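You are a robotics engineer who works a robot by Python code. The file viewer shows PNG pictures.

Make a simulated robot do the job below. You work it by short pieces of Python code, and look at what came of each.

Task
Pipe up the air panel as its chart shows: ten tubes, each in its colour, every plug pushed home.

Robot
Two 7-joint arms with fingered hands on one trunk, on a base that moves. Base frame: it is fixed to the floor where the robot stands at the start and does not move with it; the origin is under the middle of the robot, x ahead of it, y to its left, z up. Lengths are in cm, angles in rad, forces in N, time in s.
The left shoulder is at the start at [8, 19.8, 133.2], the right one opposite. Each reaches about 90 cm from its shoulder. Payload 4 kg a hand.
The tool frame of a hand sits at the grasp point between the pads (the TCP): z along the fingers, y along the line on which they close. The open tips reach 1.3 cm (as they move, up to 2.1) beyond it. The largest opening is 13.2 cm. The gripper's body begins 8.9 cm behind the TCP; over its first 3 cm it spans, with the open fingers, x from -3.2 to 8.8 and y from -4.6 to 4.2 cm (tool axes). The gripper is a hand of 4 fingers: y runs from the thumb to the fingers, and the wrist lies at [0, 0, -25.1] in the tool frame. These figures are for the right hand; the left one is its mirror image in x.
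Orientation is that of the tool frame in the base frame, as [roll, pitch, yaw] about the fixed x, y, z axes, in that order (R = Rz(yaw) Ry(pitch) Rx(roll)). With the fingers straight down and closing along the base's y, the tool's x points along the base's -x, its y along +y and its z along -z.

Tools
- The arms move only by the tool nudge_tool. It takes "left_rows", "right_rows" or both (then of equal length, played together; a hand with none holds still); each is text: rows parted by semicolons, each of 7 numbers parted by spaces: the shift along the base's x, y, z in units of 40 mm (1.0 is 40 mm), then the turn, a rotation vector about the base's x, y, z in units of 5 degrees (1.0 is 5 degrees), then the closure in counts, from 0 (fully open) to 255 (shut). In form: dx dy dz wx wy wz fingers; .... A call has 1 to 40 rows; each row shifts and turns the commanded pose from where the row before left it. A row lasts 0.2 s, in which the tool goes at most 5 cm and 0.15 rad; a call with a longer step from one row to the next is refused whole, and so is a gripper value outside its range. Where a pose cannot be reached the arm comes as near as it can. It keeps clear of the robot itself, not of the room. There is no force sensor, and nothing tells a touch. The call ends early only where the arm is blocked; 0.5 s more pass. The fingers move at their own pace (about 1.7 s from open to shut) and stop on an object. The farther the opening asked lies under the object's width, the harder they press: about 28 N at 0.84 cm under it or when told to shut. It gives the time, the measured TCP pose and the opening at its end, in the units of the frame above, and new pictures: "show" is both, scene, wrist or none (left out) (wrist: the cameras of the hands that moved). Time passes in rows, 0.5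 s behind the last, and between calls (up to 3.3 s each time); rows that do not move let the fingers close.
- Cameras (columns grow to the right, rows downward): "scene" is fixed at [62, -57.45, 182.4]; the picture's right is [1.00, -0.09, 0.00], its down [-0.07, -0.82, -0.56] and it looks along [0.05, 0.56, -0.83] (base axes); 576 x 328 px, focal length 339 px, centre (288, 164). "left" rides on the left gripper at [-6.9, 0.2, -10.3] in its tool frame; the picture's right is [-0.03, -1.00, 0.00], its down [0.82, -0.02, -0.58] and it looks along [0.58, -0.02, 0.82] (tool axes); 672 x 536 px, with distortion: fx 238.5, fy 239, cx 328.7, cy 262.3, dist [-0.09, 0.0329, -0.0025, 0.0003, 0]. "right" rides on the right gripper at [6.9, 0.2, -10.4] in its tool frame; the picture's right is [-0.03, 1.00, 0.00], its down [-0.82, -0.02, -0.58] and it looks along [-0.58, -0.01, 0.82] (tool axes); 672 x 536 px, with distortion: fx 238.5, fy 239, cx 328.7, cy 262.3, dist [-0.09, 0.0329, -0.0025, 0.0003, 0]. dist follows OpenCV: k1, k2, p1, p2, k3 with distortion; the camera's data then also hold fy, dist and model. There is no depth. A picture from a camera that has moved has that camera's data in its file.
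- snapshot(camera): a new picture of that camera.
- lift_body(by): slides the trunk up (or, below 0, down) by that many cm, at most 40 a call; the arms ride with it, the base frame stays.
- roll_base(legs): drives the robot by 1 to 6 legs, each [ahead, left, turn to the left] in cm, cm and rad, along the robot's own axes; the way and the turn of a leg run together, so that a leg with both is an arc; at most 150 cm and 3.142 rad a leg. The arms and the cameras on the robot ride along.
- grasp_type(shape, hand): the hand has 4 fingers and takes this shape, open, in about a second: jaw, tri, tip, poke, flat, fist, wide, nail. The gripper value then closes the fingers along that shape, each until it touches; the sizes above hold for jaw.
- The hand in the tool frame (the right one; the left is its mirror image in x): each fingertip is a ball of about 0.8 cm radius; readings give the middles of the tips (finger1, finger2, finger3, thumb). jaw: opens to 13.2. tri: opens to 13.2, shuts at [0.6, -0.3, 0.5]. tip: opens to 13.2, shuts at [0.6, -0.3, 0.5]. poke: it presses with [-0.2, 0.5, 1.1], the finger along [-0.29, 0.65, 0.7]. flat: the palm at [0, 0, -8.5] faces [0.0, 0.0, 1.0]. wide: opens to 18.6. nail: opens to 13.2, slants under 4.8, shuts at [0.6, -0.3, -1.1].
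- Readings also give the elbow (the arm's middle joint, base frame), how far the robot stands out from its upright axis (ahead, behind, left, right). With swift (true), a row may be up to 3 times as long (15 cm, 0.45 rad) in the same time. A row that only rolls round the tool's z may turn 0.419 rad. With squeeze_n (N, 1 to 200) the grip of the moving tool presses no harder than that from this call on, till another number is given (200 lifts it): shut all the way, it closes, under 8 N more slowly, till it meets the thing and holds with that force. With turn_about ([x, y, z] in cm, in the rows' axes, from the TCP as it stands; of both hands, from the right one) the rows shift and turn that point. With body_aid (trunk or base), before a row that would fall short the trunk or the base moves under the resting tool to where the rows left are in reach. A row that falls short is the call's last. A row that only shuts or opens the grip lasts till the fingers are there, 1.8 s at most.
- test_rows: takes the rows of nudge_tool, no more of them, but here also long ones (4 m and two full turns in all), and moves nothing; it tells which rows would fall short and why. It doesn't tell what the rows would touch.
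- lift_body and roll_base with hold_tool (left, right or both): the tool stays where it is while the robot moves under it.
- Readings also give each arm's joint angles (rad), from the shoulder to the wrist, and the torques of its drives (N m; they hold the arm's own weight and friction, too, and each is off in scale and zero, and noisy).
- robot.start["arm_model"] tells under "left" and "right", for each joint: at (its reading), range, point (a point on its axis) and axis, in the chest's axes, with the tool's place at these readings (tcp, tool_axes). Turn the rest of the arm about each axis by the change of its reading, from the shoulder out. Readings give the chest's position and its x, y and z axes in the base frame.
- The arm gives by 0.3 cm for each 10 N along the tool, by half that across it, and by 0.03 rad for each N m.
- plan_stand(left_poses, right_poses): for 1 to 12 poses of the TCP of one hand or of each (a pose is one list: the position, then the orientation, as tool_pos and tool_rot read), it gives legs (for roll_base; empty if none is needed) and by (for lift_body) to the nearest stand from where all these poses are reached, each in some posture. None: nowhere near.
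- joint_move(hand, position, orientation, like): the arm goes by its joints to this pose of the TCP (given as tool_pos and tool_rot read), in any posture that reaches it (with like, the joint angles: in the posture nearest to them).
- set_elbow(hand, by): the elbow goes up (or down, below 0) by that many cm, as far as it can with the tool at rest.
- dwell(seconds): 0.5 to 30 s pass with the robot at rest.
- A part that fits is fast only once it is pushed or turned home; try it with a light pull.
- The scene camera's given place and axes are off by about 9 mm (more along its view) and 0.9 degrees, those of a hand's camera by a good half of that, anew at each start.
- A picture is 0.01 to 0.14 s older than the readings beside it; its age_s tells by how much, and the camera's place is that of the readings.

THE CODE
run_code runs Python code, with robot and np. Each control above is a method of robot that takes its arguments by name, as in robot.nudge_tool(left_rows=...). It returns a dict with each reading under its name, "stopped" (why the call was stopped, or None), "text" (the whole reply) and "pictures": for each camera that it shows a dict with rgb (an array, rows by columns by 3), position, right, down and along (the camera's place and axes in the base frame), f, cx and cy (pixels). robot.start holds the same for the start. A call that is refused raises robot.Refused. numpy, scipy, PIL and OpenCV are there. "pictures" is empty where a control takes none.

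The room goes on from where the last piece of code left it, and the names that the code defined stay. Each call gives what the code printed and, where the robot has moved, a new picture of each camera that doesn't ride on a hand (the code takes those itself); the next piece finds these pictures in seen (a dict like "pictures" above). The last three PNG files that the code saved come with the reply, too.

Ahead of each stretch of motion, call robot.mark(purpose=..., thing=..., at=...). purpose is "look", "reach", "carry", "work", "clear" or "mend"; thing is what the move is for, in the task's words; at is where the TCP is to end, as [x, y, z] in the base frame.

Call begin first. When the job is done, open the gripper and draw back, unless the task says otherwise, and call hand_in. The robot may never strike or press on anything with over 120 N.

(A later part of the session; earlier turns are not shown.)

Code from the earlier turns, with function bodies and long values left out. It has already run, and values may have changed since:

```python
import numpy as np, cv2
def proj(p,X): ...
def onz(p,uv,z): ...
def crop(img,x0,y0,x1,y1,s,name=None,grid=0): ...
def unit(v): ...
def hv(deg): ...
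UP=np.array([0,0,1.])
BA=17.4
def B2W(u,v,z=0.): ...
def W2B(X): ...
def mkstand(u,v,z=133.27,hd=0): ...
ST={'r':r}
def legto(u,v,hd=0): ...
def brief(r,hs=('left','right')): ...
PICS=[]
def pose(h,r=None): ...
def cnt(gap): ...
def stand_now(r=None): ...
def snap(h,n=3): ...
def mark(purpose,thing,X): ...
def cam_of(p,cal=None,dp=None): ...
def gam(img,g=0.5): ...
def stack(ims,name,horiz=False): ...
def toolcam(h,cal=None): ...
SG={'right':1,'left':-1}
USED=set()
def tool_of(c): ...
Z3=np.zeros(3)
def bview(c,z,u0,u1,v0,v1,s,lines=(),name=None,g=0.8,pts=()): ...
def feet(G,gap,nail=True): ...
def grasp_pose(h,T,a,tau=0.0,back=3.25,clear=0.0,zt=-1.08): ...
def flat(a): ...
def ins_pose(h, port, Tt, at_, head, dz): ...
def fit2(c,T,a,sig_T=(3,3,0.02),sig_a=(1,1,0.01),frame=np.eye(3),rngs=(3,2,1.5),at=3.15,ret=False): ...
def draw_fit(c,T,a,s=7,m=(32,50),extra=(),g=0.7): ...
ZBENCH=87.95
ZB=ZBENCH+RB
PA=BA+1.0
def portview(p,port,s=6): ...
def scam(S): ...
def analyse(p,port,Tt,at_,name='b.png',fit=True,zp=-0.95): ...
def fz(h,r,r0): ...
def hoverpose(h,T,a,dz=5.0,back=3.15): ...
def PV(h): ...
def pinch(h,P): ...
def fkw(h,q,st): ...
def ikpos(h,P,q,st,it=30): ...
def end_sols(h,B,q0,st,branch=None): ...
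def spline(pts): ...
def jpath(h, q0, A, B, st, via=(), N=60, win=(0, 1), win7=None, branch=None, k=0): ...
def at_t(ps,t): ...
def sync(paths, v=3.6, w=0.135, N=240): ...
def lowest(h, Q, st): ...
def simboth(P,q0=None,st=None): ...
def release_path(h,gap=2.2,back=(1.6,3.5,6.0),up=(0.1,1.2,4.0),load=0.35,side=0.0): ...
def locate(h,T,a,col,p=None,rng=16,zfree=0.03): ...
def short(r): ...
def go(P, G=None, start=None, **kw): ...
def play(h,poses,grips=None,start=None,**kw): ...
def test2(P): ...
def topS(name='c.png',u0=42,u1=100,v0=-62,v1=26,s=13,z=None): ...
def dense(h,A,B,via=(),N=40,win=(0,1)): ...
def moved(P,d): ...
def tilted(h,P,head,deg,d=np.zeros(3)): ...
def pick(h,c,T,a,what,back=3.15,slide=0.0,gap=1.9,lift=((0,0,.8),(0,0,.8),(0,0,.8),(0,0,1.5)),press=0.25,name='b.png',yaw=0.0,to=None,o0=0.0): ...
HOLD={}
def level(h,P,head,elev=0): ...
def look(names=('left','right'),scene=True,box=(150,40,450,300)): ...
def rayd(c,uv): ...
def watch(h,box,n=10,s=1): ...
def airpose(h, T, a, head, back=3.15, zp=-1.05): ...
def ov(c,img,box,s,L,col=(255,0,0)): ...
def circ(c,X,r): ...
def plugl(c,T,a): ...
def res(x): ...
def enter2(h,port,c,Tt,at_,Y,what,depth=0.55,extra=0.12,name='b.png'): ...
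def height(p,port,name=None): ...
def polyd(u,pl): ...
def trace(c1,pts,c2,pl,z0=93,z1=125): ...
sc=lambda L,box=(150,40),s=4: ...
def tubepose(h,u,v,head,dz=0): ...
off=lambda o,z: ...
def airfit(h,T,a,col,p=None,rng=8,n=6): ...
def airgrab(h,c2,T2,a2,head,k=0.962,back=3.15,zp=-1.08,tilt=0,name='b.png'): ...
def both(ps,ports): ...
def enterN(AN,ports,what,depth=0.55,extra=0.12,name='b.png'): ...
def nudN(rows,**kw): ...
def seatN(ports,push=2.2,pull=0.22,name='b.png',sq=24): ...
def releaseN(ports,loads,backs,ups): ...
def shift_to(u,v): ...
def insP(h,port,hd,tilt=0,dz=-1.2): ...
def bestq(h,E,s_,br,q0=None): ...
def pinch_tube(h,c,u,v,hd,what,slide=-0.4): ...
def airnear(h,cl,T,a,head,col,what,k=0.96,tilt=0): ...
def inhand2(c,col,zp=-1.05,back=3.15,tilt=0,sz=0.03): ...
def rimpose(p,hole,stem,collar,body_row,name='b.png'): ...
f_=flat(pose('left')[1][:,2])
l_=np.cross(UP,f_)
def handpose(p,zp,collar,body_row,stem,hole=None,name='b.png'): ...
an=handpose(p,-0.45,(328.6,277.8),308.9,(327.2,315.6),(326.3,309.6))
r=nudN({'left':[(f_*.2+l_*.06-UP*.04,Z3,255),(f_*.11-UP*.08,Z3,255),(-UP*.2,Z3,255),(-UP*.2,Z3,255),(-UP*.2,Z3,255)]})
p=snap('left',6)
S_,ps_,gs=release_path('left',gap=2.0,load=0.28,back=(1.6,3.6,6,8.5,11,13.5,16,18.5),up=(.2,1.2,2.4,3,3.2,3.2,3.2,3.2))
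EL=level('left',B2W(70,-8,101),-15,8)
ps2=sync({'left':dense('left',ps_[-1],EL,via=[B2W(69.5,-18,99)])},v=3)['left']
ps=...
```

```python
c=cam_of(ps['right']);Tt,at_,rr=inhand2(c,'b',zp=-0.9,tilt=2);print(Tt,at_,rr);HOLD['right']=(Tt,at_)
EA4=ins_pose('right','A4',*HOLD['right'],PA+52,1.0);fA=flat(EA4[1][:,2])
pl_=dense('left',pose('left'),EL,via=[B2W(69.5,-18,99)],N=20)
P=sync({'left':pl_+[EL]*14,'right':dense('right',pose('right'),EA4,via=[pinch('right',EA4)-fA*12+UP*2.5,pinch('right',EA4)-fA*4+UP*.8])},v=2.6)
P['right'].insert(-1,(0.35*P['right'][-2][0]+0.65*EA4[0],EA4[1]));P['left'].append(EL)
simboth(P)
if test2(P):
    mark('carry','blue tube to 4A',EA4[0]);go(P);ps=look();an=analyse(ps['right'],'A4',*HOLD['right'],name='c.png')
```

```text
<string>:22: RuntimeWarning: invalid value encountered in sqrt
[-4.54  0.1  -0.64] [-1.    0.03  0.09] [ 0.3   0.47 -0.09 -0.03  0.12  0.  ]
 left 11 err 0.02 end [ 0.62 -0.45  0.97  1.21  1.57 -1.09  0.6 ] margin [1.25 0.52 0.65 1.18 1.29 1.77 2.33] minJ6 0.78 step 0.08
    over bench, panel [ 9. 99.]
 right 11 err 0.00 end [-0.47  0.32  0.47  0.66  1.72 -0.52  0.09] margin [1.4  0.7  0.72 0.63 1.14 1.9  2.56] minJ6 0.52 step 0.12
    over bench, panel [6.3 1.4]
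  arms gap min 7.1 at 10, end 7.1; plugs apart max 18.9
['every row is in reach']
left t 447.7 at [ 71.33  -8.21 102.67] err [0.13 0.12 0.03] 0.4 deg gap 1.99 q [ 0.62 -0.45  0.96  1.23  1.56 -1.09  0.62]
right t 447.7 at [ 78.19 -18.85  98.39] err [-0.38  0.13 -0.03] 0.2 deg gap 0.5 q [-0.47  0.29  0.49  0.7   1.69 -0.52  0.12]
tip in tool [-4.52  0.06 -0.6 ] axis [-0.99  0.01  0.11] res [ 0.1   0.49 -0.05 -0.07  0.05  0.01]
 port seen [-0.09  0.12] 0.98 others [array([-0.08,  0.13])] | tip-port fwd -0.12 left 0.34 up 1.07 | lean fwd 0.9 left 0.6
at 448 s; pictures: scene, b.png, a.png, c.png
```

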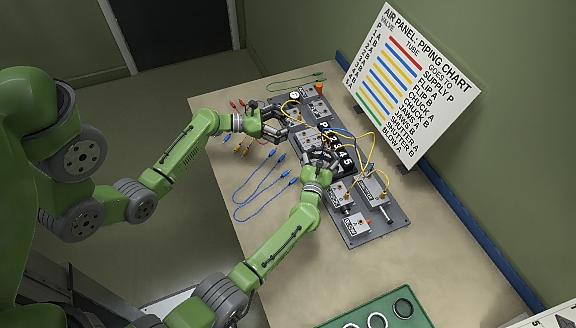

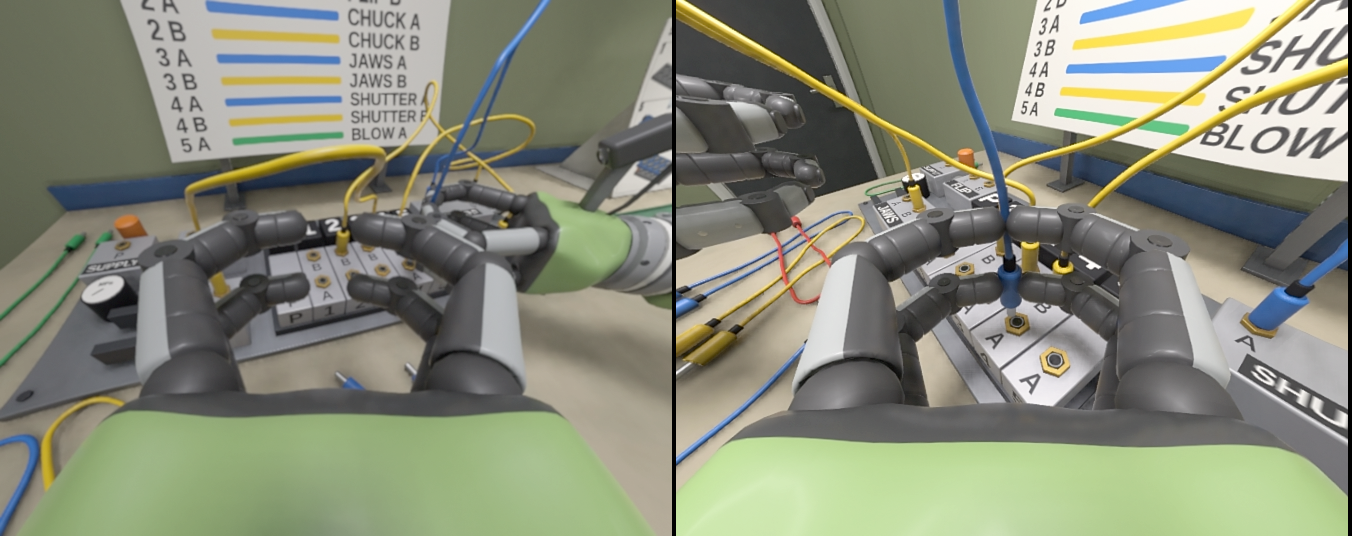

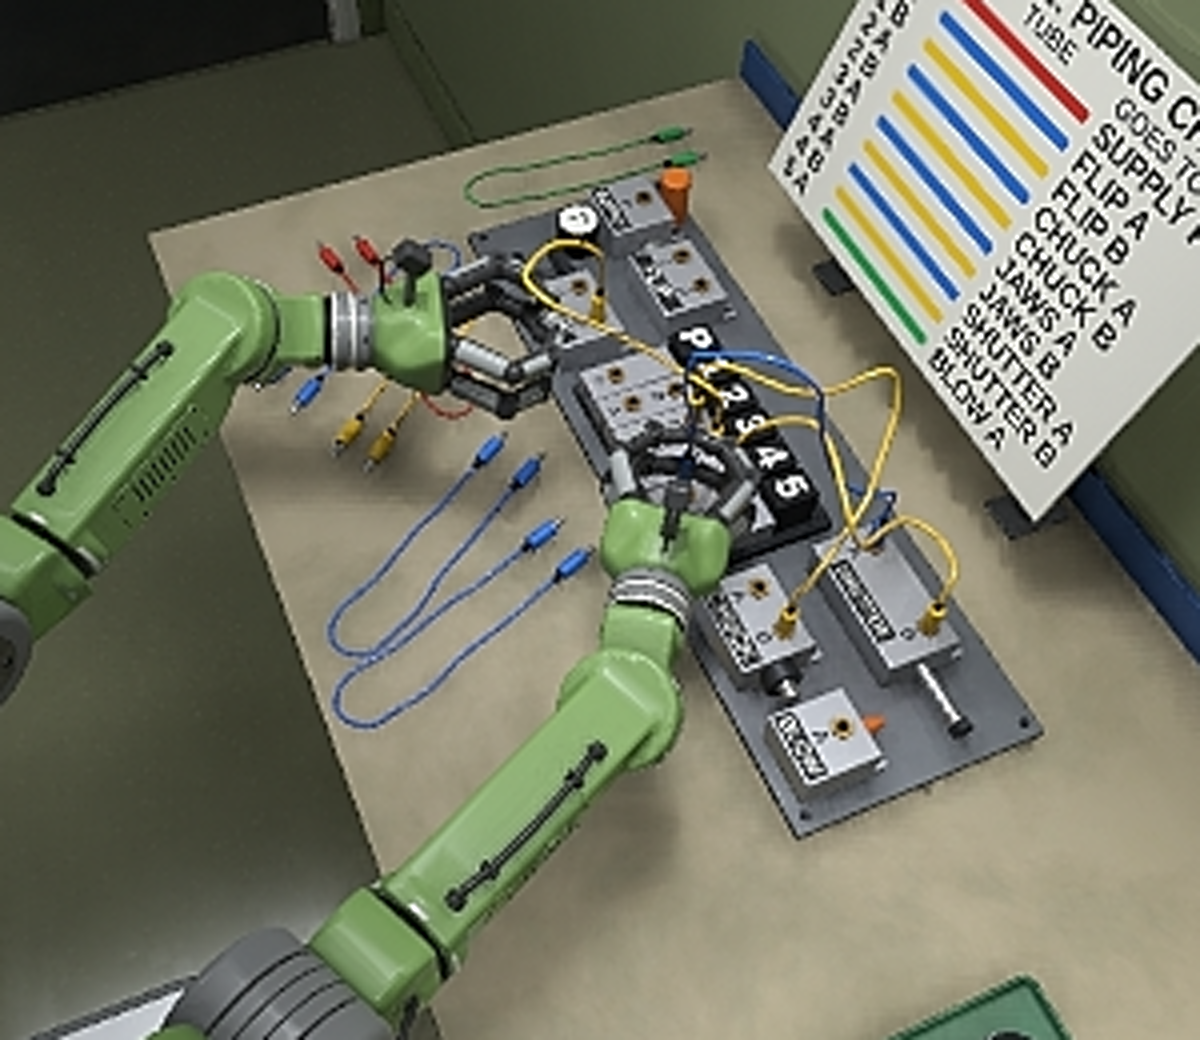

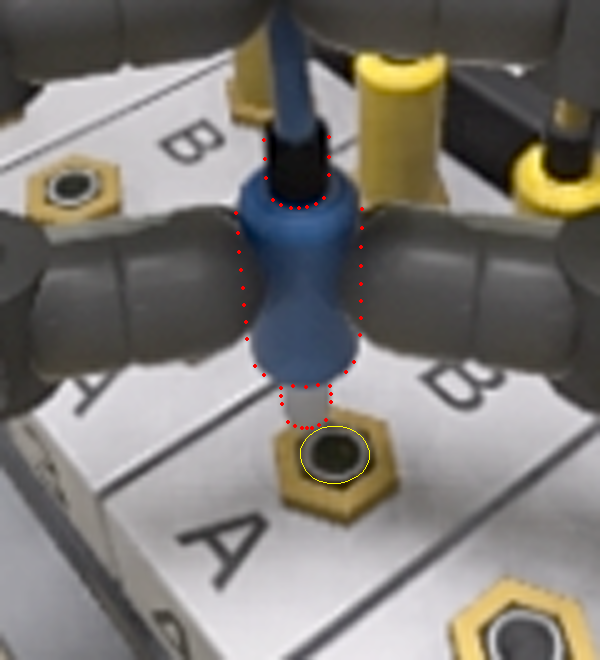

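```python
def an2(p,port,zp,col,name='c.png'):
    c=cam_of(p);h=p['hand'];Tt,at_=HOLD[h];s_=SG[h];o=toolcam(h)['position'];back=(abs(Tt[0])-1.8)/abs(at_[0]);M=Tt-at_*back
    k=(zp-o[2])/(M[2]-o[2]);Tt=o+(M-o)*k+at_*back
    X,R=tool_of(c);back=(abs(Tt[0])-1.8)/abs(at_[0])
    T,a,rr=fit2(c,X+R@Tt,R@at_,sig_T=(.5,.5,0.02),sig_a=(1,.2,0.06),frame=R,rngs=(4,3,2,1.5),at=back)
    return analyse(p,port,R.T@(T-X),R.T@a,name=name,fit=False)
an=an2(ps['right'],'A4',-0.52,'b')
pe=enterN({'right':an},{'right':'A4'},'blue plug into 4A')
```

```text
tip in tool [-4.86  0.07 -0.33] axis [-1.    0.02  0.07] res None
 port seen [-0.1   0.12] 0.98 others [array([-0.08,  0.13])] | tip-port fwd 0.11 left 0.34 up 0.70 | lean fwd -1.1 left 0.4
right t 449.0 at [ 78.6  -19.01  97.61] err [0.27 0.1  0.39] 0.3 deg gap 0.5 q [-0.46  0.34  0.41  0.7   1.75 -0.52  0.05]
right force [ 1.23  1.56 -5.18]  tip-port [ 0.25 -0.03 -0.12]
at 449 s; pictures: scene, c.png, b.png
```

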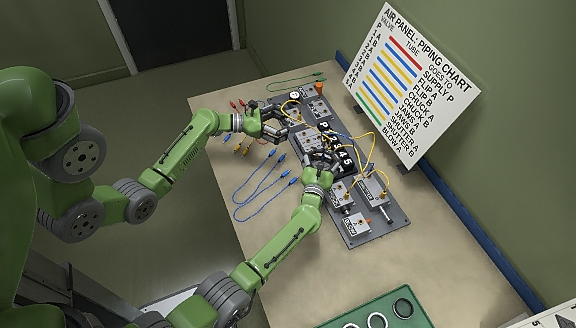

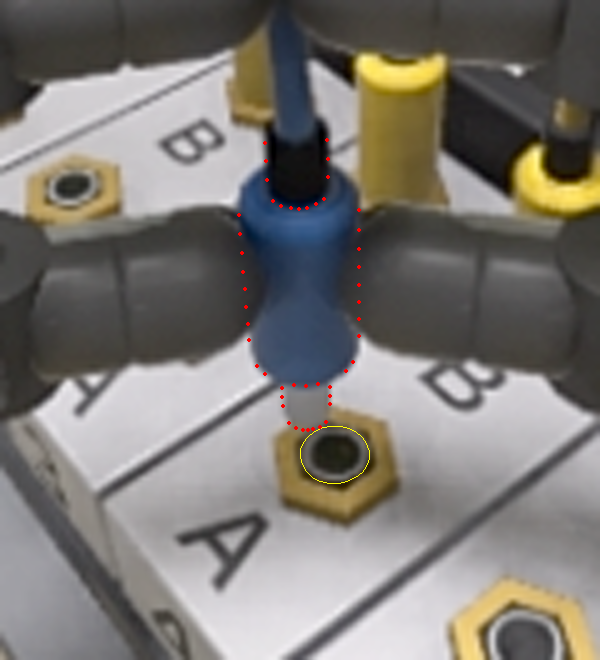

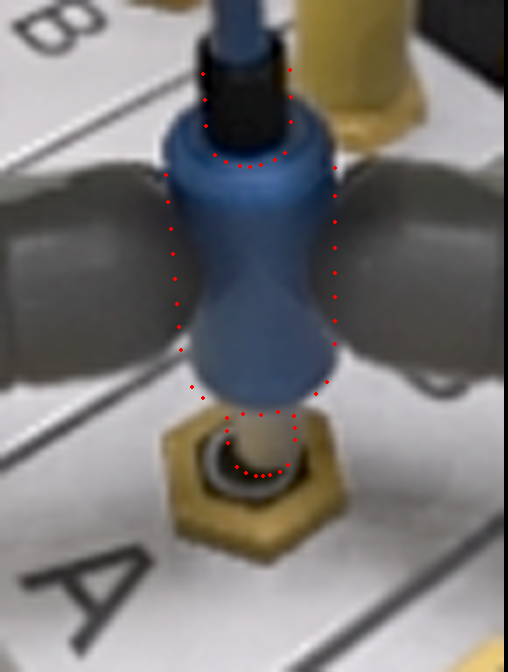

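```python
p=pe['right'];crop(gam(p['rgb'],.7),310,250,357,335,9,grid=5).save('b.png')
```

```text
at 449 s; pictures: b.png
```

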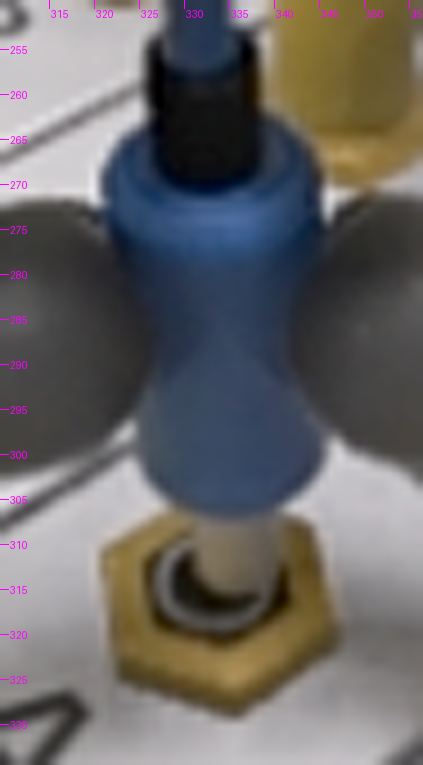

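```python
an=rimpose(p,(333.5,314.2),(335.7,315.8),(332.4,270.8),307.2)
def refix(h,an,port,lift,down=0.75,what=''):
    c,Tt,at_,Yh=an;X,R=tool_of(c);d=Yh-(X+R@Tt);d[2]=0;HOLD[h]=(Tt,at_)
    mark('mend',what,X+d-UP*.5)
    r=nudN({h:[(UP*lift*.6,Z3,255),(UP*lift*.4+d*.3,Z3,255),(d*.7,Z3,255),(Z3,Z3,255)]+[(-UP*down/3,Z3,255)]*3});ST['zc'][h]+=lift-down
    print(fz(h,r,ST['r0']),W2B(r[h+'_tool_pos']),ST['zc']);p=snap(h,4);crop(gam(p['rgb'],.7),305,250,357,335,8,grid=5).save('b.png');return p
p=refix('right',an,'A4',0.6,0.7,'blue plug into 4A')
```

```text
lean [-0.77 -1.09] [-0.   -0.07  0.17] [-4.73  0.11 -0.33] [-1.    0.04  0.07] z at pinch -0.55 tip-hole fwd 0.15 left -0.14
[ 2.23  1.45 -4.06] [ 78.37 -19.16  97.21] {'right': np.float64(97.11571653605264)}
at 451 s; pictures: scene, b.png
```

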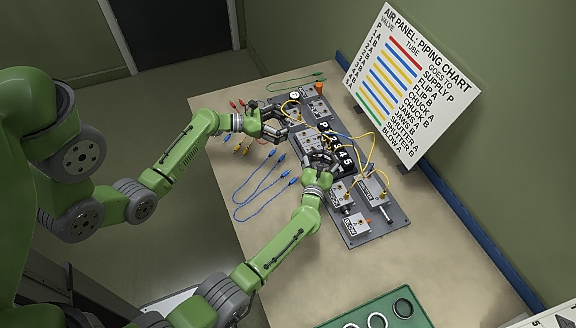

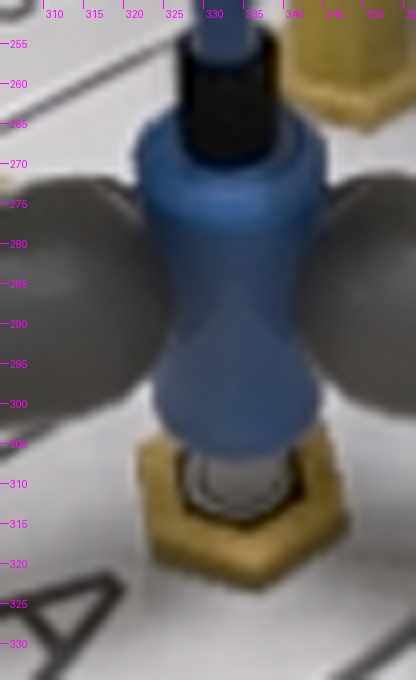

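```python
mark('work','blue plug into 4A',pose('right')[0]-UP*.8)
pz=seatN({'right':'A4'},push=2.3,pull=0.24)
```

```text
right push force [  3.04   0.98 -21.14] went 0.95 give 1.35
right pull force [-0.28 -1.61 -1.18] rose -0.01
at 453 s; pictures: scene, b.png
```

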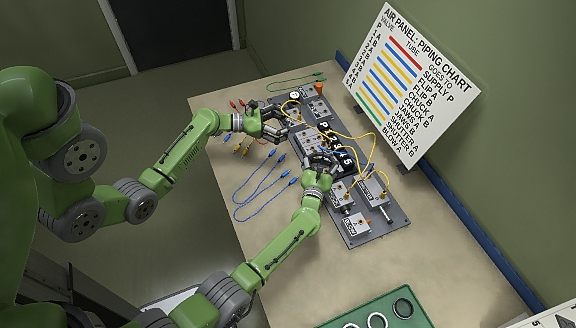

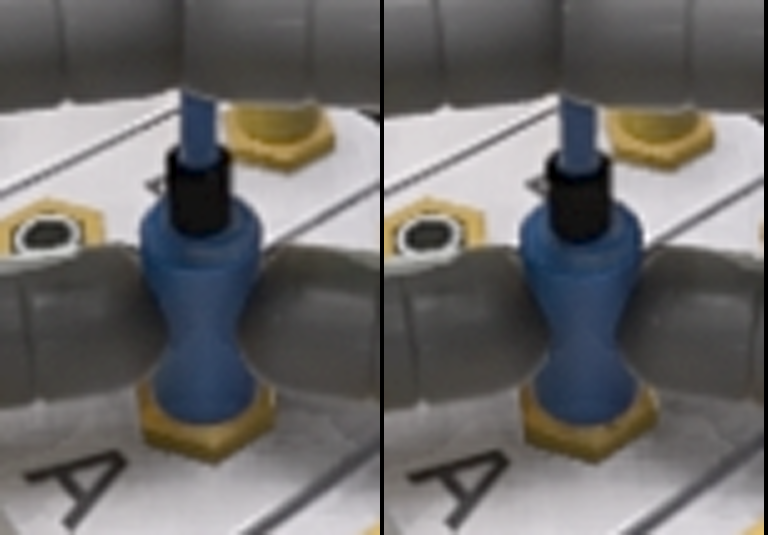

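```python
def finish(ports,pz,extra,loads,backs,ups):
    r=nudN({h:[(UP*extra.get(h,0),Z3,255)] for h in ports}) if extra else ST['r'];ok=True;ims=[]
    for h in ports:
        p=snap(h,2);dz=tool_of(cam_of(p))[0][2]-tool_of(cam_of(pz[h]))[0][2];print(h,'pull',fz(h,r,ST['r0']),'rose %.2f'%dz);ok&=dz<0.33;ims.append(portview(p,ports[h],5))
    if ok:
        releaseN(ports,loads,backs,ups);ps=look();ims+=[portview(ps[h],ports[h],5) for h in ports]
    stack(ims,'c.png',True);return ps if ok else None
ps=finish({'right':'A4'},pz,{'right':.2},{'right':.35},{'right':(1.6,4,7,10.5)},{'right':(.1,.6,1.6,3)})
```

```text
right pull [-0.07 -0.18  1.46] rose 0.02
right t 456.0 at [ 72.06 -27.51  99.43] err [-0.05 -0.09  0.25] 0.1 deg gap 2.31 q [-0.35 -0.17  0.77  1.    1.52 -0.67  0.4 ]
at 456 s; pictures: scene, b.png, a.png, c.png
```

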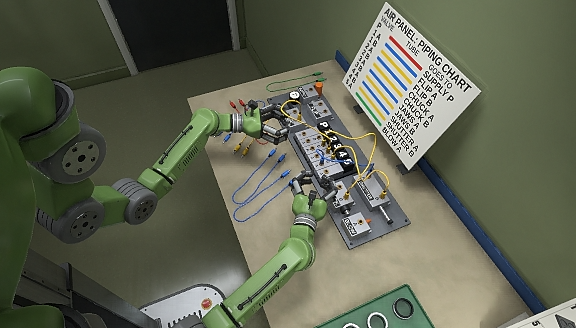

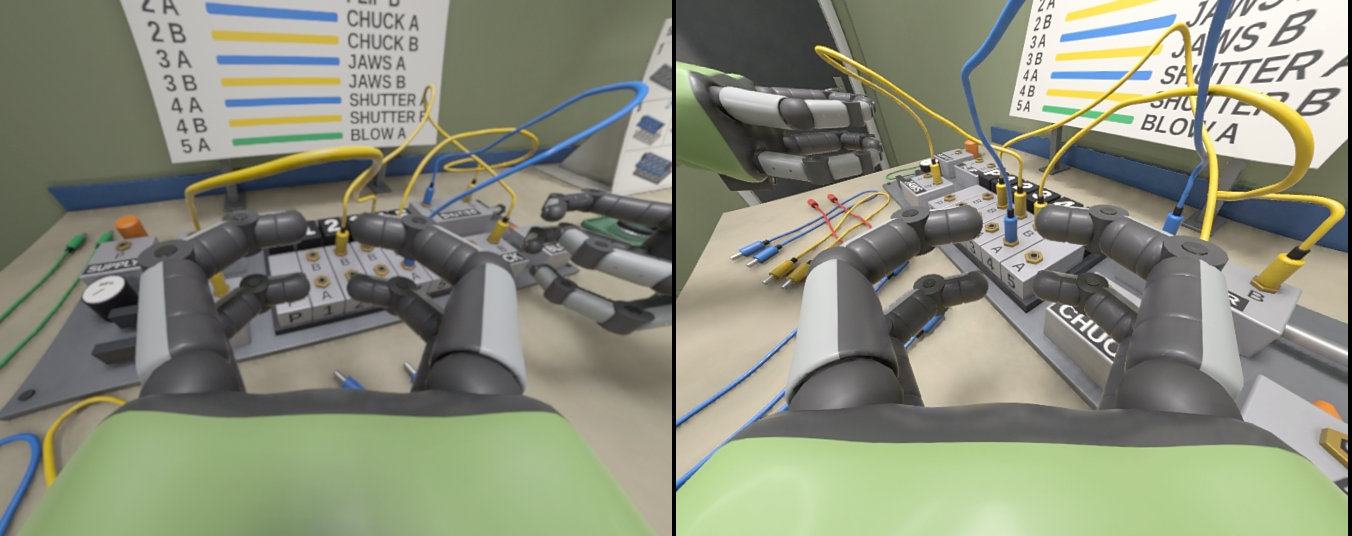

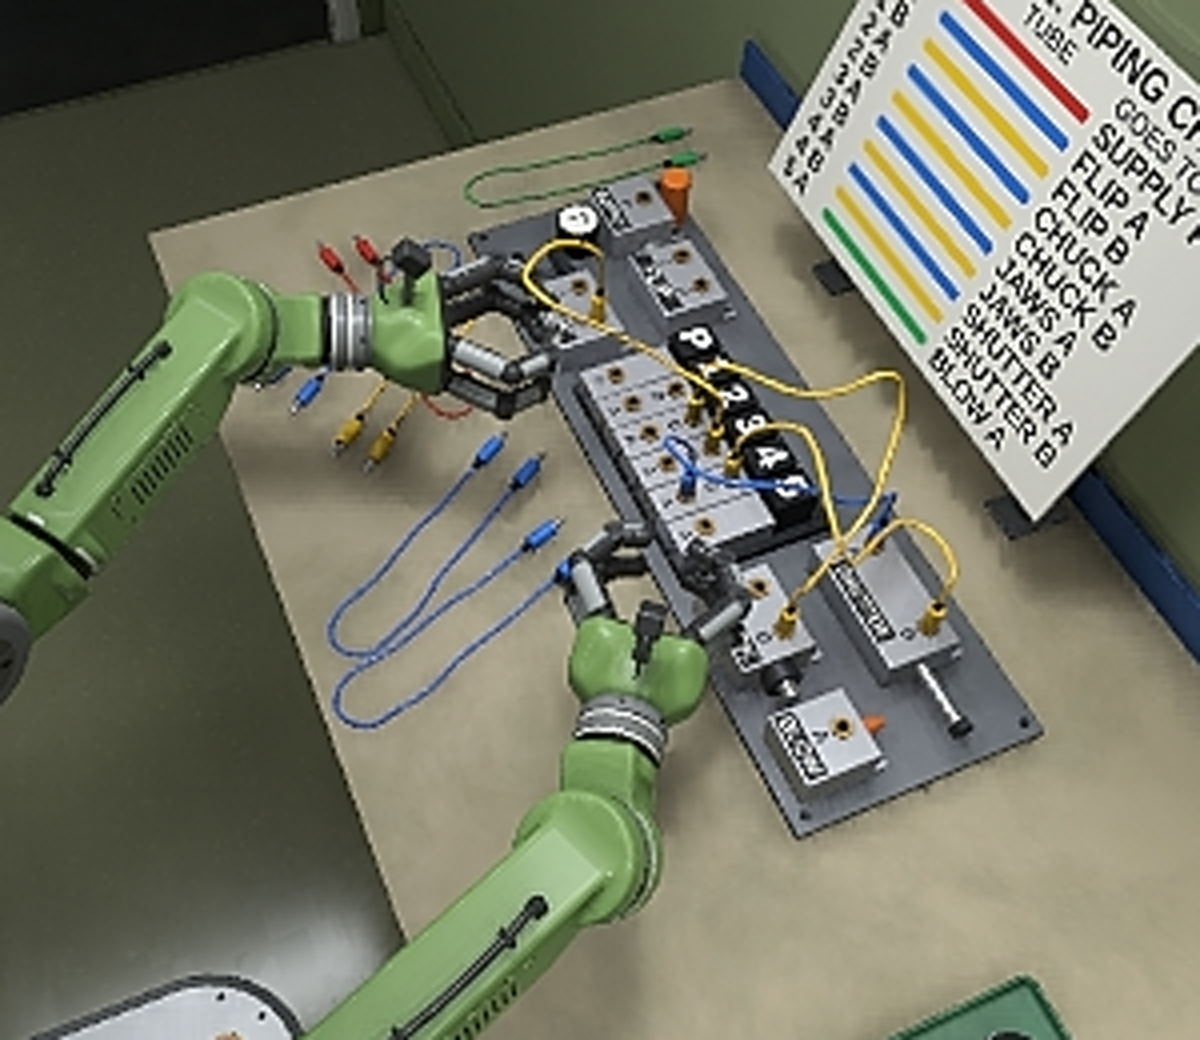

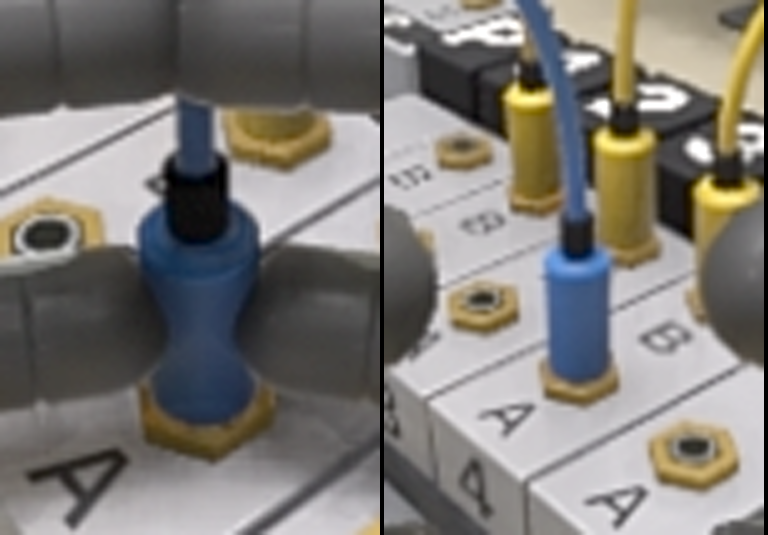

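```python
X=B2W(63,8,ZB);sc_=[]
for i,q in enumerate(PICS):
    c=cam_of(q);u=proj(c,X);d=X-np.array(c['position']);dep=d@np.array(c['along'])
    if dep>0 and 20<u[0]<650 and 20<u[1]<400 and not (140<u[0]<530 and u[1]>205) and dep/np.linalg.norm(d)>.5: sc_.append((round(np.linalg.norm(d),1),i,q['hand'],q['t'],np.round(u).tolist(),round(np.degrees(np.arcsin(-unit(d)[2])))))
sc_.sort();print(sc_[:15])
best=sorted(sc_,key=lambda s:s[0]/np.sin(np.radians(s[5])))
seen_t=[];ims=[]
for s in best:
    if s[3] in seen_t: continue
    seen_t.append(s[3]);ims.append(bview(cam_of(PICS[s[1]]),ZBENCH+.3,46,76,-8,26,18));print(s)
    if len(ims)==2: break
stack(ims,'b.png',True)
```

```text
[(np.float64(35.6), 127, 'left', 353.1, [114.0, 366.0], 44), (np.float64(35.6), 132, 'left', 367.4, [115.0, 364.0], 44), (np.float64(35.6), 134, 'left', 378.5, [115.0, 364.0], 44), (np.float64(38.6), 31, 'right', 58.4, [79.0, 319.0], 26), (np.float64(39.1), 96, 'right', 258.3, [57.0, 297.0], 28), (np.float64(39.1), 97, 'right', 258.3, [57.0, 297.0], 28), (np.float64(39.2), 87, 'right', 247.1, [60.0, 297.0], 28), (np.float64(39.2), 94, 'right', 255.7, [60.0, 296.0], 28), (np.float64(39.6), 162, 'right', 452.3, [102.0, 243.0], 22), (np.float64(39.6), 163, 'right', 453.3, [103.0, 243.0], 22), (np.float64(39.6), 164, 'right', 453.7, [103.0, 243.0], 22), (np.float64(39.7), 101, 'right', 274.4, [57.0, 295.0], 28), (np.float64(40.1), 161, 'right', 450.6, [108.0, 249.0], 24), (np.float64(40.2), 159, 'right', 447.7, [119.0, 257.0], 26), (np.float64(40.2), 160, 'right', 449.0, [110.0, 252.0], 24)]
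(np.float64(35.6), 127, 'left', 353.1, [114.0, 366.0], 44)
(np.float64(35.6), 132, 'left', 367.4, [115.0, 364.0], 44)
at 456 s; pictures: b.png
```

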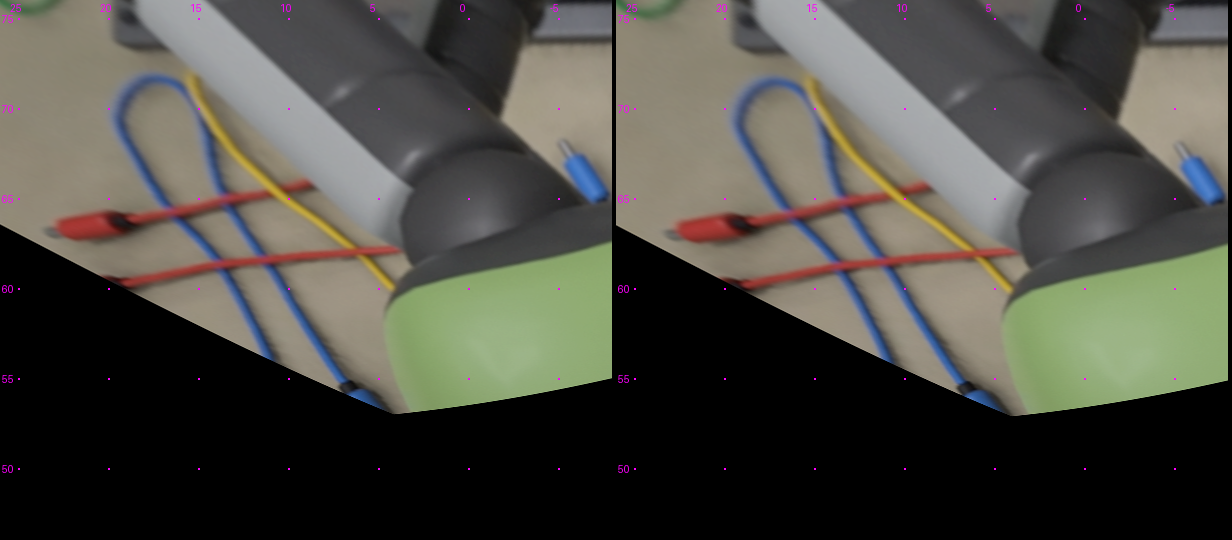

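```python
st=stand_now();qs={h:np.array(ST['r'][h+'_joint angles']) for h in ('left','right')}
cs=scam(ps['scene']);cr=cam_of(ps['right'])
Rp=[(x-676,y) for x,y in [(935,160),(925,120),(900,90),(860,62),(825,46),(815,50),(830,66),(870,95),(920,118),(970,140),(1015,155)]]
t2=trace(cs,sc([(600,262),(570,241),(540,252),(526,275),(540,298),(600,325),(670,362)]),cr,Rp,z0=97,z1=115)
TY=B2W(55,-4.9,ZB);aY=hv(BA-135);Hv=hoverpose('right',TY,aY,5.5)
sA=mkstand(6,3);sB=mkstand(15,4);sh=shift_to(6,3)
P=sync({'right':jpath('right',qs['right'],pose('right'),moved(Hv,-sh),st,via=[B2W(67,-36,99.5)],win=(.05,1))},w=.125);P['left']=[pose('left')]*len(P['right']);q1=simboth(P);del P['left'];test2(P)
print('R pick',bestq('right',grasp_pose('right',TY,aY),sA,-1,q1['right']),'R high',bestq('right',level('right',B2W(61,-6,133),35,33),sA,-1,np.array([-.2,0,1.6,1,1.4,-2.3,2])))
print('L air',bestq('left',level('left',B2W(64,-3,97),-45,7),sA,-1),'standoff',bestq('left',level('left',B2W(60,1,97),-45,7),sA,-1))
print('L FB',bestq('left',insP('left','FB',-42,7),sB,-1),'R B1',bestq('right',insP('right','B1',-28,4),sB,1))
```

```text
[ 77.35  -2.11 102.9 ] 0.1
[ 74.49  -2.25 106.4 ] 0.1
[ 72.16  -1.7  105.5 ] 0.2
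[ 69.02  -6.52 108.7 ] 0.1
[ 69.71  -7.7  107.1 ] 0.0
[ 73.55 -10.56 105.5 ] 0.1
[ 79.21 -12.23 100.6 ] 0.2
 right 14 err 0.01 end [-0.33 -0.06  1.35  0.51  0.82 -2.26  1.94] margin [1.54 0.81 0.26 0.48 1.37 0.6  1.06] minJ6 0.82 step 0.21
    over bench, panel [ 5.2 99. ]
 left 14 err 0.00 end [ 0.62 -0.45  0.96  1.22  1.56 -1.09  0.61] margin [1.25 0.7  0.7  1.19 1.3  1.77 2.39] minJ6 1.09 step 0.00
    over bench, panel [11.1 99. ]
  arms gap min 15.6 at 0, end 23.4; plugs apart max 40.8
['every row is in reach']
R pick [-0.33, -0.0, 1.1, 0.62, 0.73, -2.12, 1.85] R high [0.01, 0.12, 1.42, 1.31, 1.47, -2.43, 2.32]
L air [-0.26, -0.44, 0.93, 1.1, 1.47, -0.62, 0.39] standoff [-0.17, -0.66, 1.05, 1.17, 1.57, -0.73, 0.33]
L FB [-0.15, 0.36, 0.3, 0.81, 1.68, -0.65, 0.16] R B1 [-0.43, -0.01, 0.5, 1.03, 1.34, 1.05, -0.28]
at 456 s; pictures: scene
```

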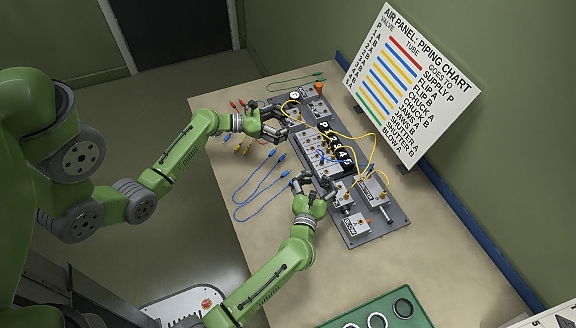

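```python
P=sync({'right':jpath('right',qs['right'],pose('right'),moved(Hv,-sh),st,via=[B2W(67,-36,99.5)],win=(.1,1))},w=.115)
if test2(P):
    mark('reach','yellow tube for 1B to FLIP B',Hv[0])
    go(P,{'right':cnt(1.9)})
    L=legto(6,3);print(L)
    r=robot.roll_base(legs=[[L[0]-0.5,2,0],[0.5,L[1]-2,L[2]]]);brief(r)
    ps=look();cr=cam_of(ps['right']);cl=cam_of(ps['left'])
    stack([bview(cr,ZBENCH+.3,46,76,-12,20,20),bview(cl,ZBENCH+.3,46,76,-4,28,20)],'c.png',True)
```

```text
['every row is in reach']
right t 459.5 at [ 63.35 -46.19  92.96] err [ 0.05 -0.2  -0.21] 0.1 deg gap 1.84 q [-0.33 -0.07  1.35  0.52  0.81 -2.26  1.94]
[-4.7, 44.6, -0.005]
t 463.4 stopped None base [5.02, 4.96, 0.316] chest z 132.76
left B [ 66.15  37.45 102.6 ] rot [-3.114, 1.434, -3.067] gap 1.99 q [ 0.62 -0.45  0.96  1.23  1.57 -1.09  0.61]
right B [58.46 -0.59 92.88] rot [-3.141, -0.003, 1.096] gap 1.84 q [-0.33 -0.07  1.35  0.52  0.82 -2.25  1.93]
at 463 s; pictures: scene, b.png, a.png, c.png
```

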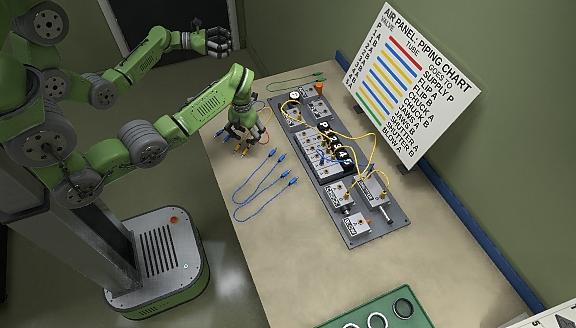

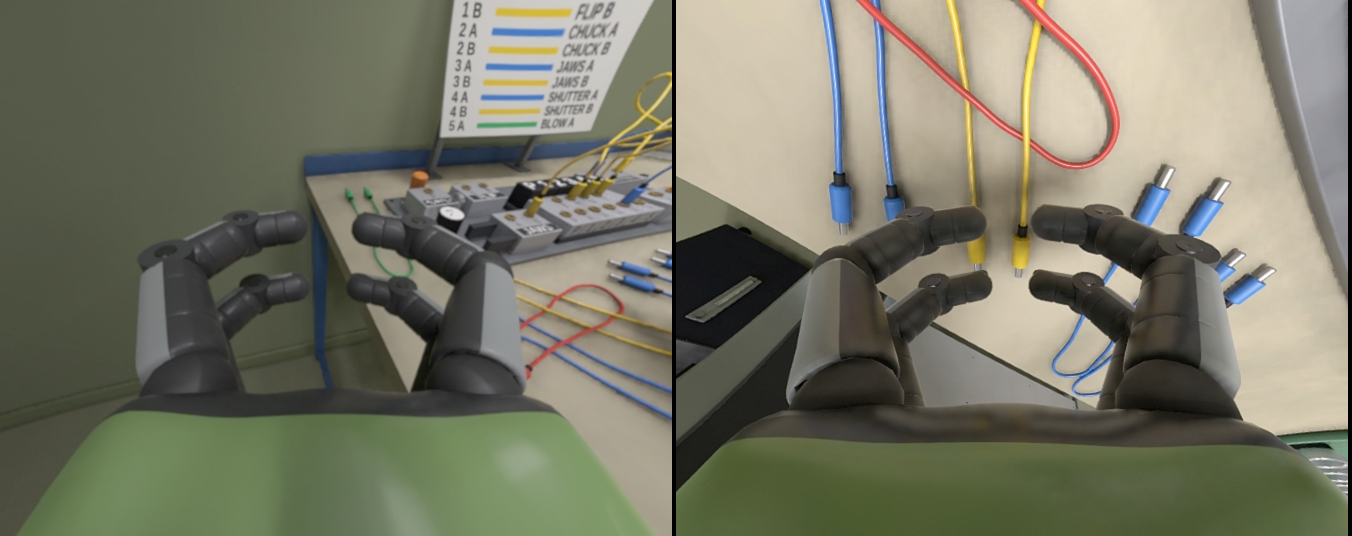

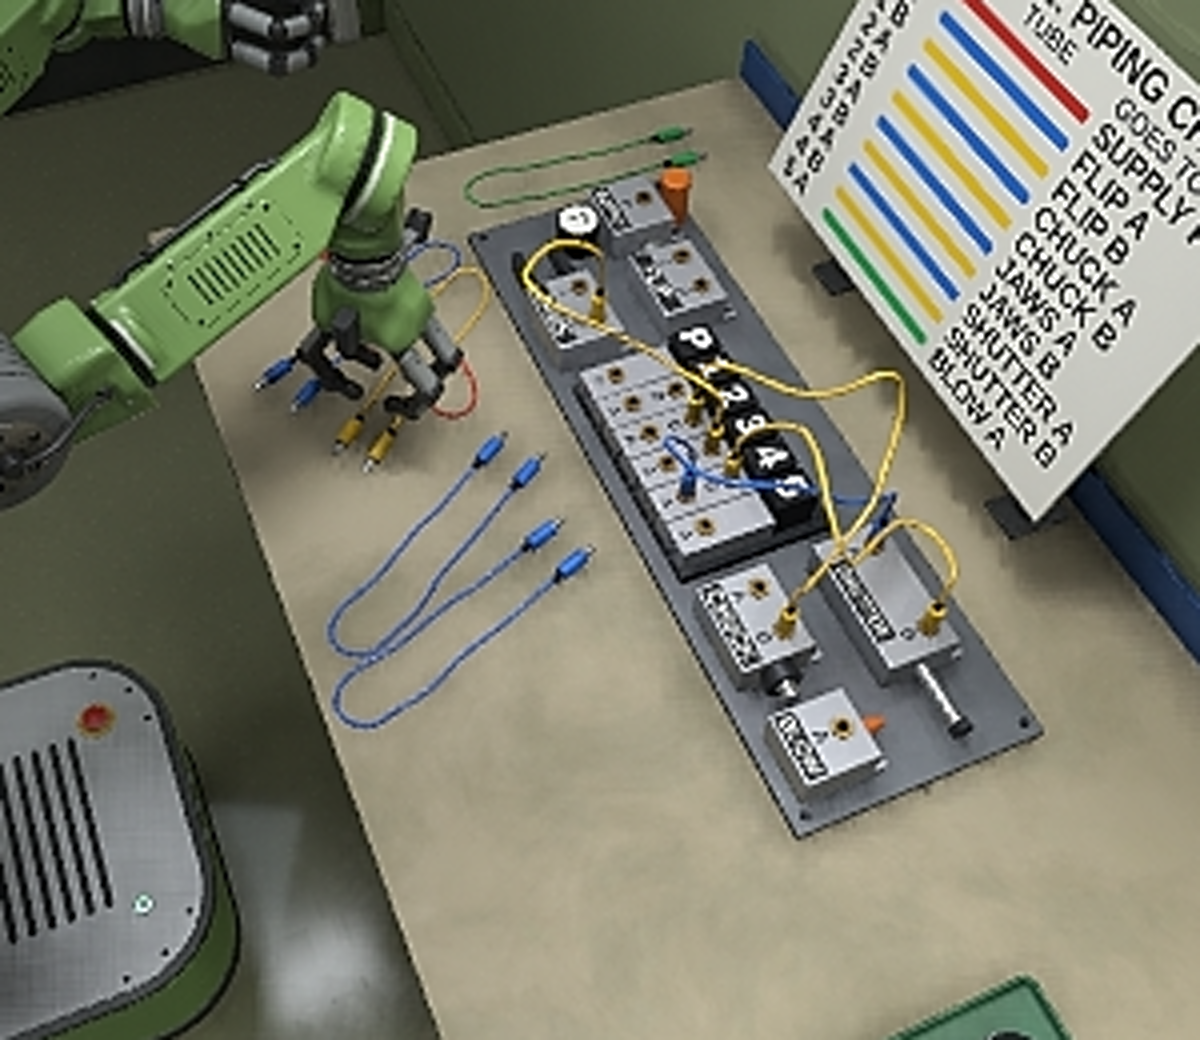

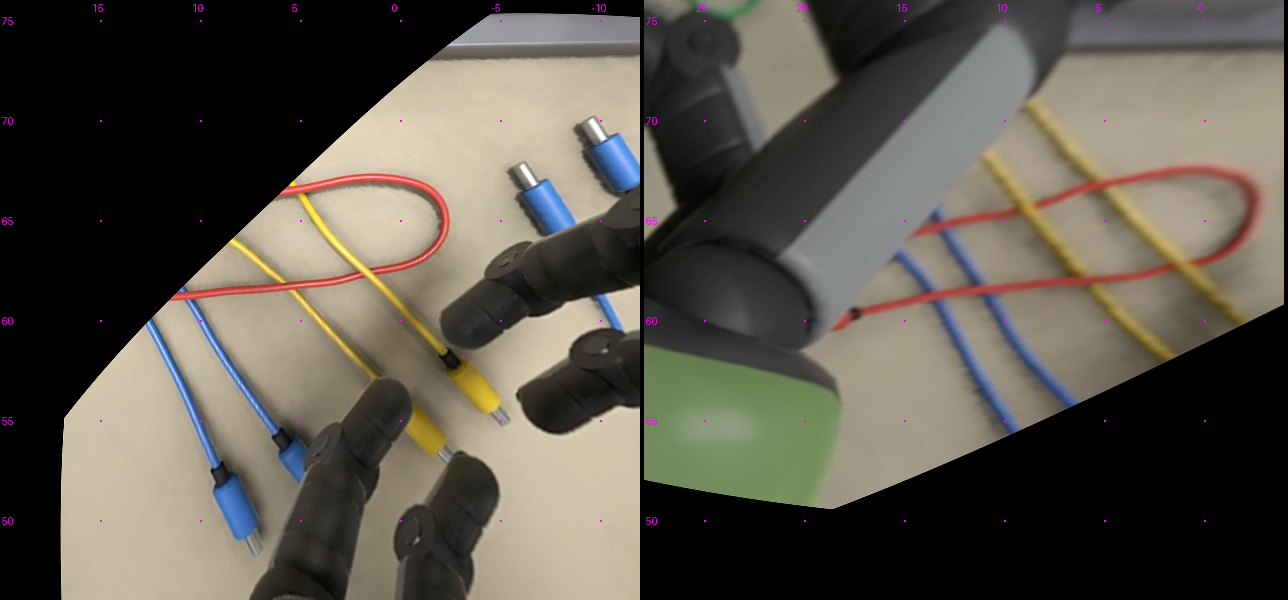

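```python
c,T,a=locate('right',onz(cr,(342,277),ZB),hv(BA-133),'y',p=ps['right'],rng=8)
G=grasp_pose('right',T,a,back=3.15);l=np.cross(UP,a)
stack([draw_fit(c,T,a,s=5),bview(c,ZB,48,70,-12,10,24,lines=feet(moved(G,l*1.9),1.9))],'b.png',True)
```

```text
right plug tip [55.05 -5.11 88.51] head -138.5 [-0.16  0.25 -0.18  0.19  0.02 -0.12]
at 463 s; pictures: b.png
```

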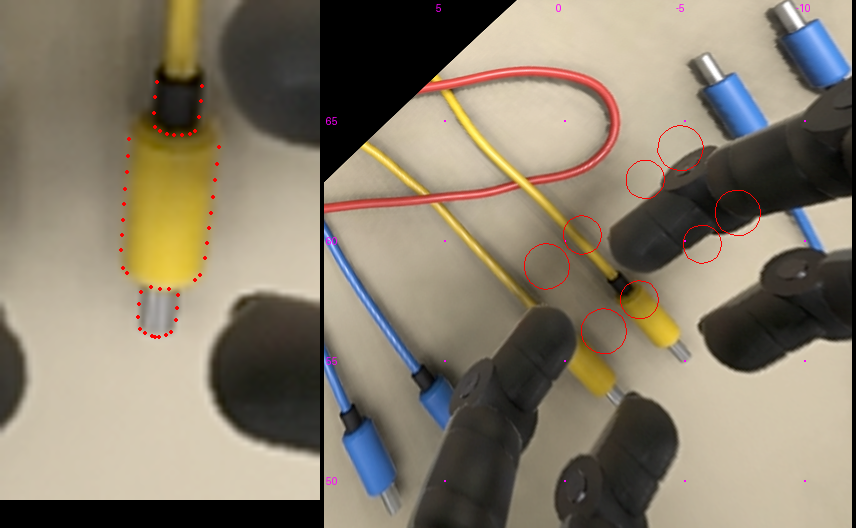

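```python
c,Tt,at_=pick('right',c,T,a,'first plug of the yellow tube for 1B',slide=1.9,o0=0.25,lift=((0,0,.8),(0,0,.8),(.2,.2,.8),(.6,.6,1.5)),to=B2W(61,-5,133))
```

```text
right t 466.9 at [59.97 -3.17 87.64] err [-0.05  0.09  0.22] 0.4 deg gap 0.48 q [-0.27 -0.02  1.19  0.52  0.7  -2.08  1.83]
 tq [-0.1, 9.58, 10.75, 4.68, 0.17, 0.15, -0.04] tips [[1.79, 0.73, -0.98], [-1.76, 1.37, -1.13], [-1.78, -1.36, -1.04], [1.93, -0.92, -1.0]]
right t 468.1 None at B [60.88 -2.39 91.48] gap 0.32 tq [-0.46, 12.54, 13.04, 5.86, 0.17, -0.01, 0.05]
 tips [[1.83, 0.65, -1.0], [-1.76, 1.22, -1.21], [-1.81, -1.19, -1.07], [1.93, -0.92, -1.0]]
 in hand [-4.71  0.1  -0.97] [-1.    0.04 -0.01] [ 0.02  0.23 -0.3   0.08 -0.17  0.09]
at 468 s; pictures: scene, b.png
```

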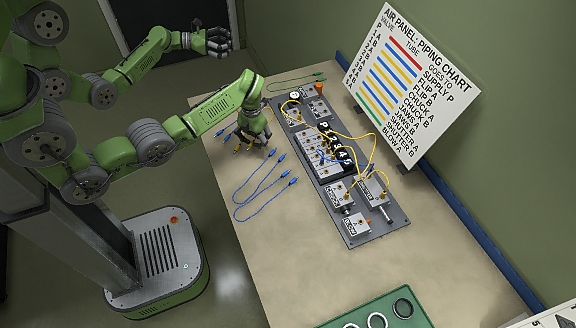

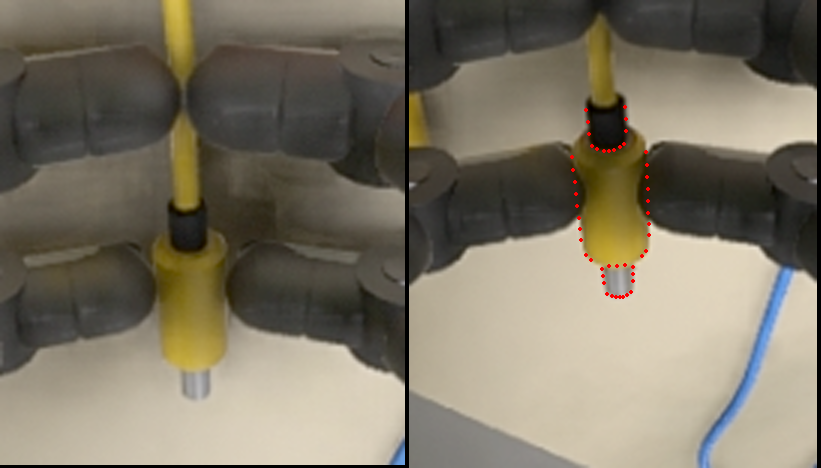

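```python
st=stand_now();qs={h:np.array(ST['r'][h+'_joint angles']) for h in ('left','right')}
HR=level('right',B2W(61.5,1.5,119),38,45)
P=sync({'right':jpath('right',qs['right'],pose('right'),HR,st,via=[B2W(62,0,100),B2W(62,2,110)],win=(.15,1))},v=2.2)
simboth(P)
if test2(P):
    mark('carry','yellow tube for 1B to FLIP B',HR[0]+UP*14);go(P);ps=look(box=(170,40,370,200))
```

```text
right 14 err 0.02 end [-0.22 -0.29  1.66  1.05  1.   -2.06  1.98] margin [1.56 0.86 0.   0.44 1.86 0.69 1.02] minJ6 2.06 step 0.09
    over bench, panel [ 5.1 99. ]
  arms gap min 23.4 at 2, end 23.7
['every row is in reach']
right t 471.4 at [ 62.99   2.68 119.47] err [-0.07 -0.04 -0.1 ] 0.4 deg gap 0.32 q [-0.21 -0.28  1.68  1.01  1.01 -2.06  1.97]
at 472 s; pictures: scene, b.png, a.png
```

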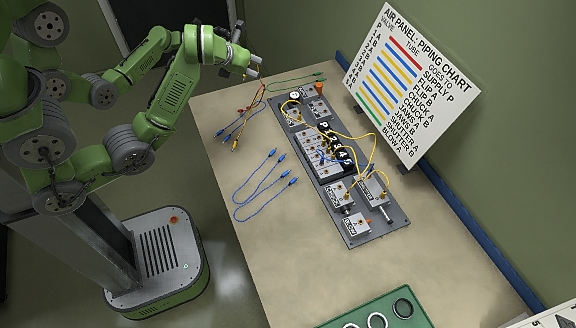

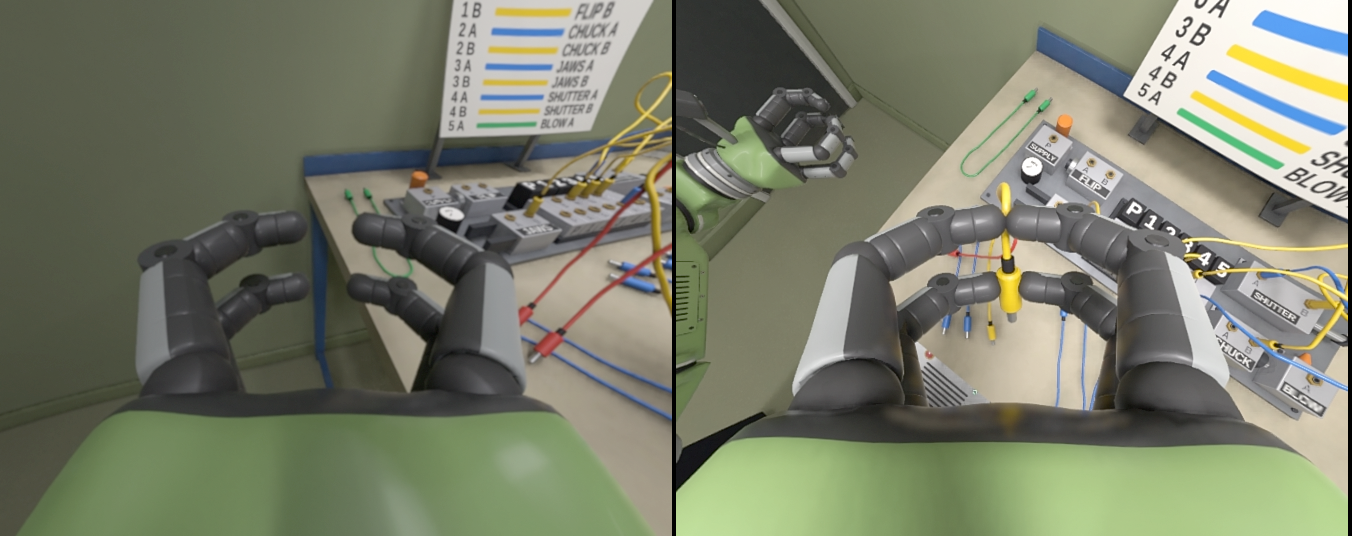

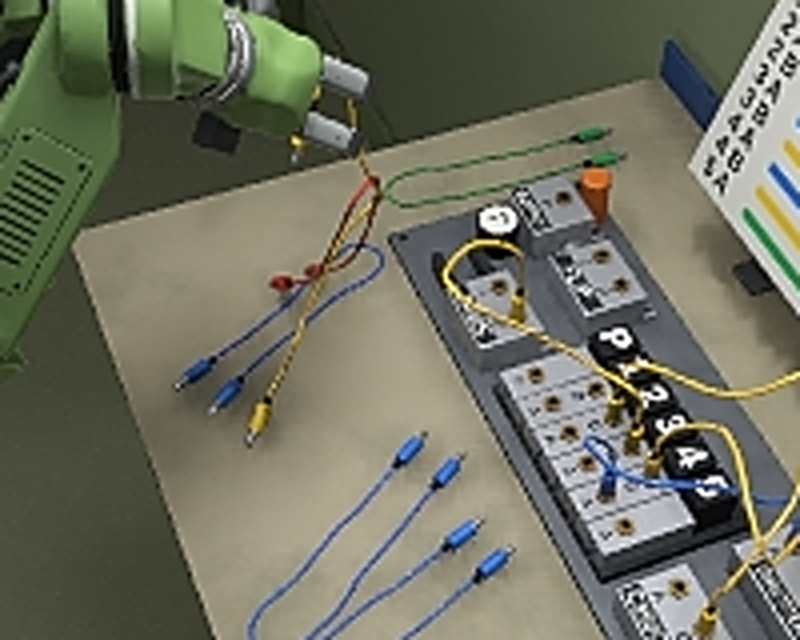

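```python
pl=snap('left',8);S=snap('scene',8);pr=snap('right',8)
stack([crop(gam(pl['rgb'],.7),520,60,672,380,3),crop(S['rgb'],222,60,282,160,9),crop(gam(pr['rgb'],.7),255,170,375,350,4)],'b.png',True)
```

```text
at 472 s; pictures: b.png
```

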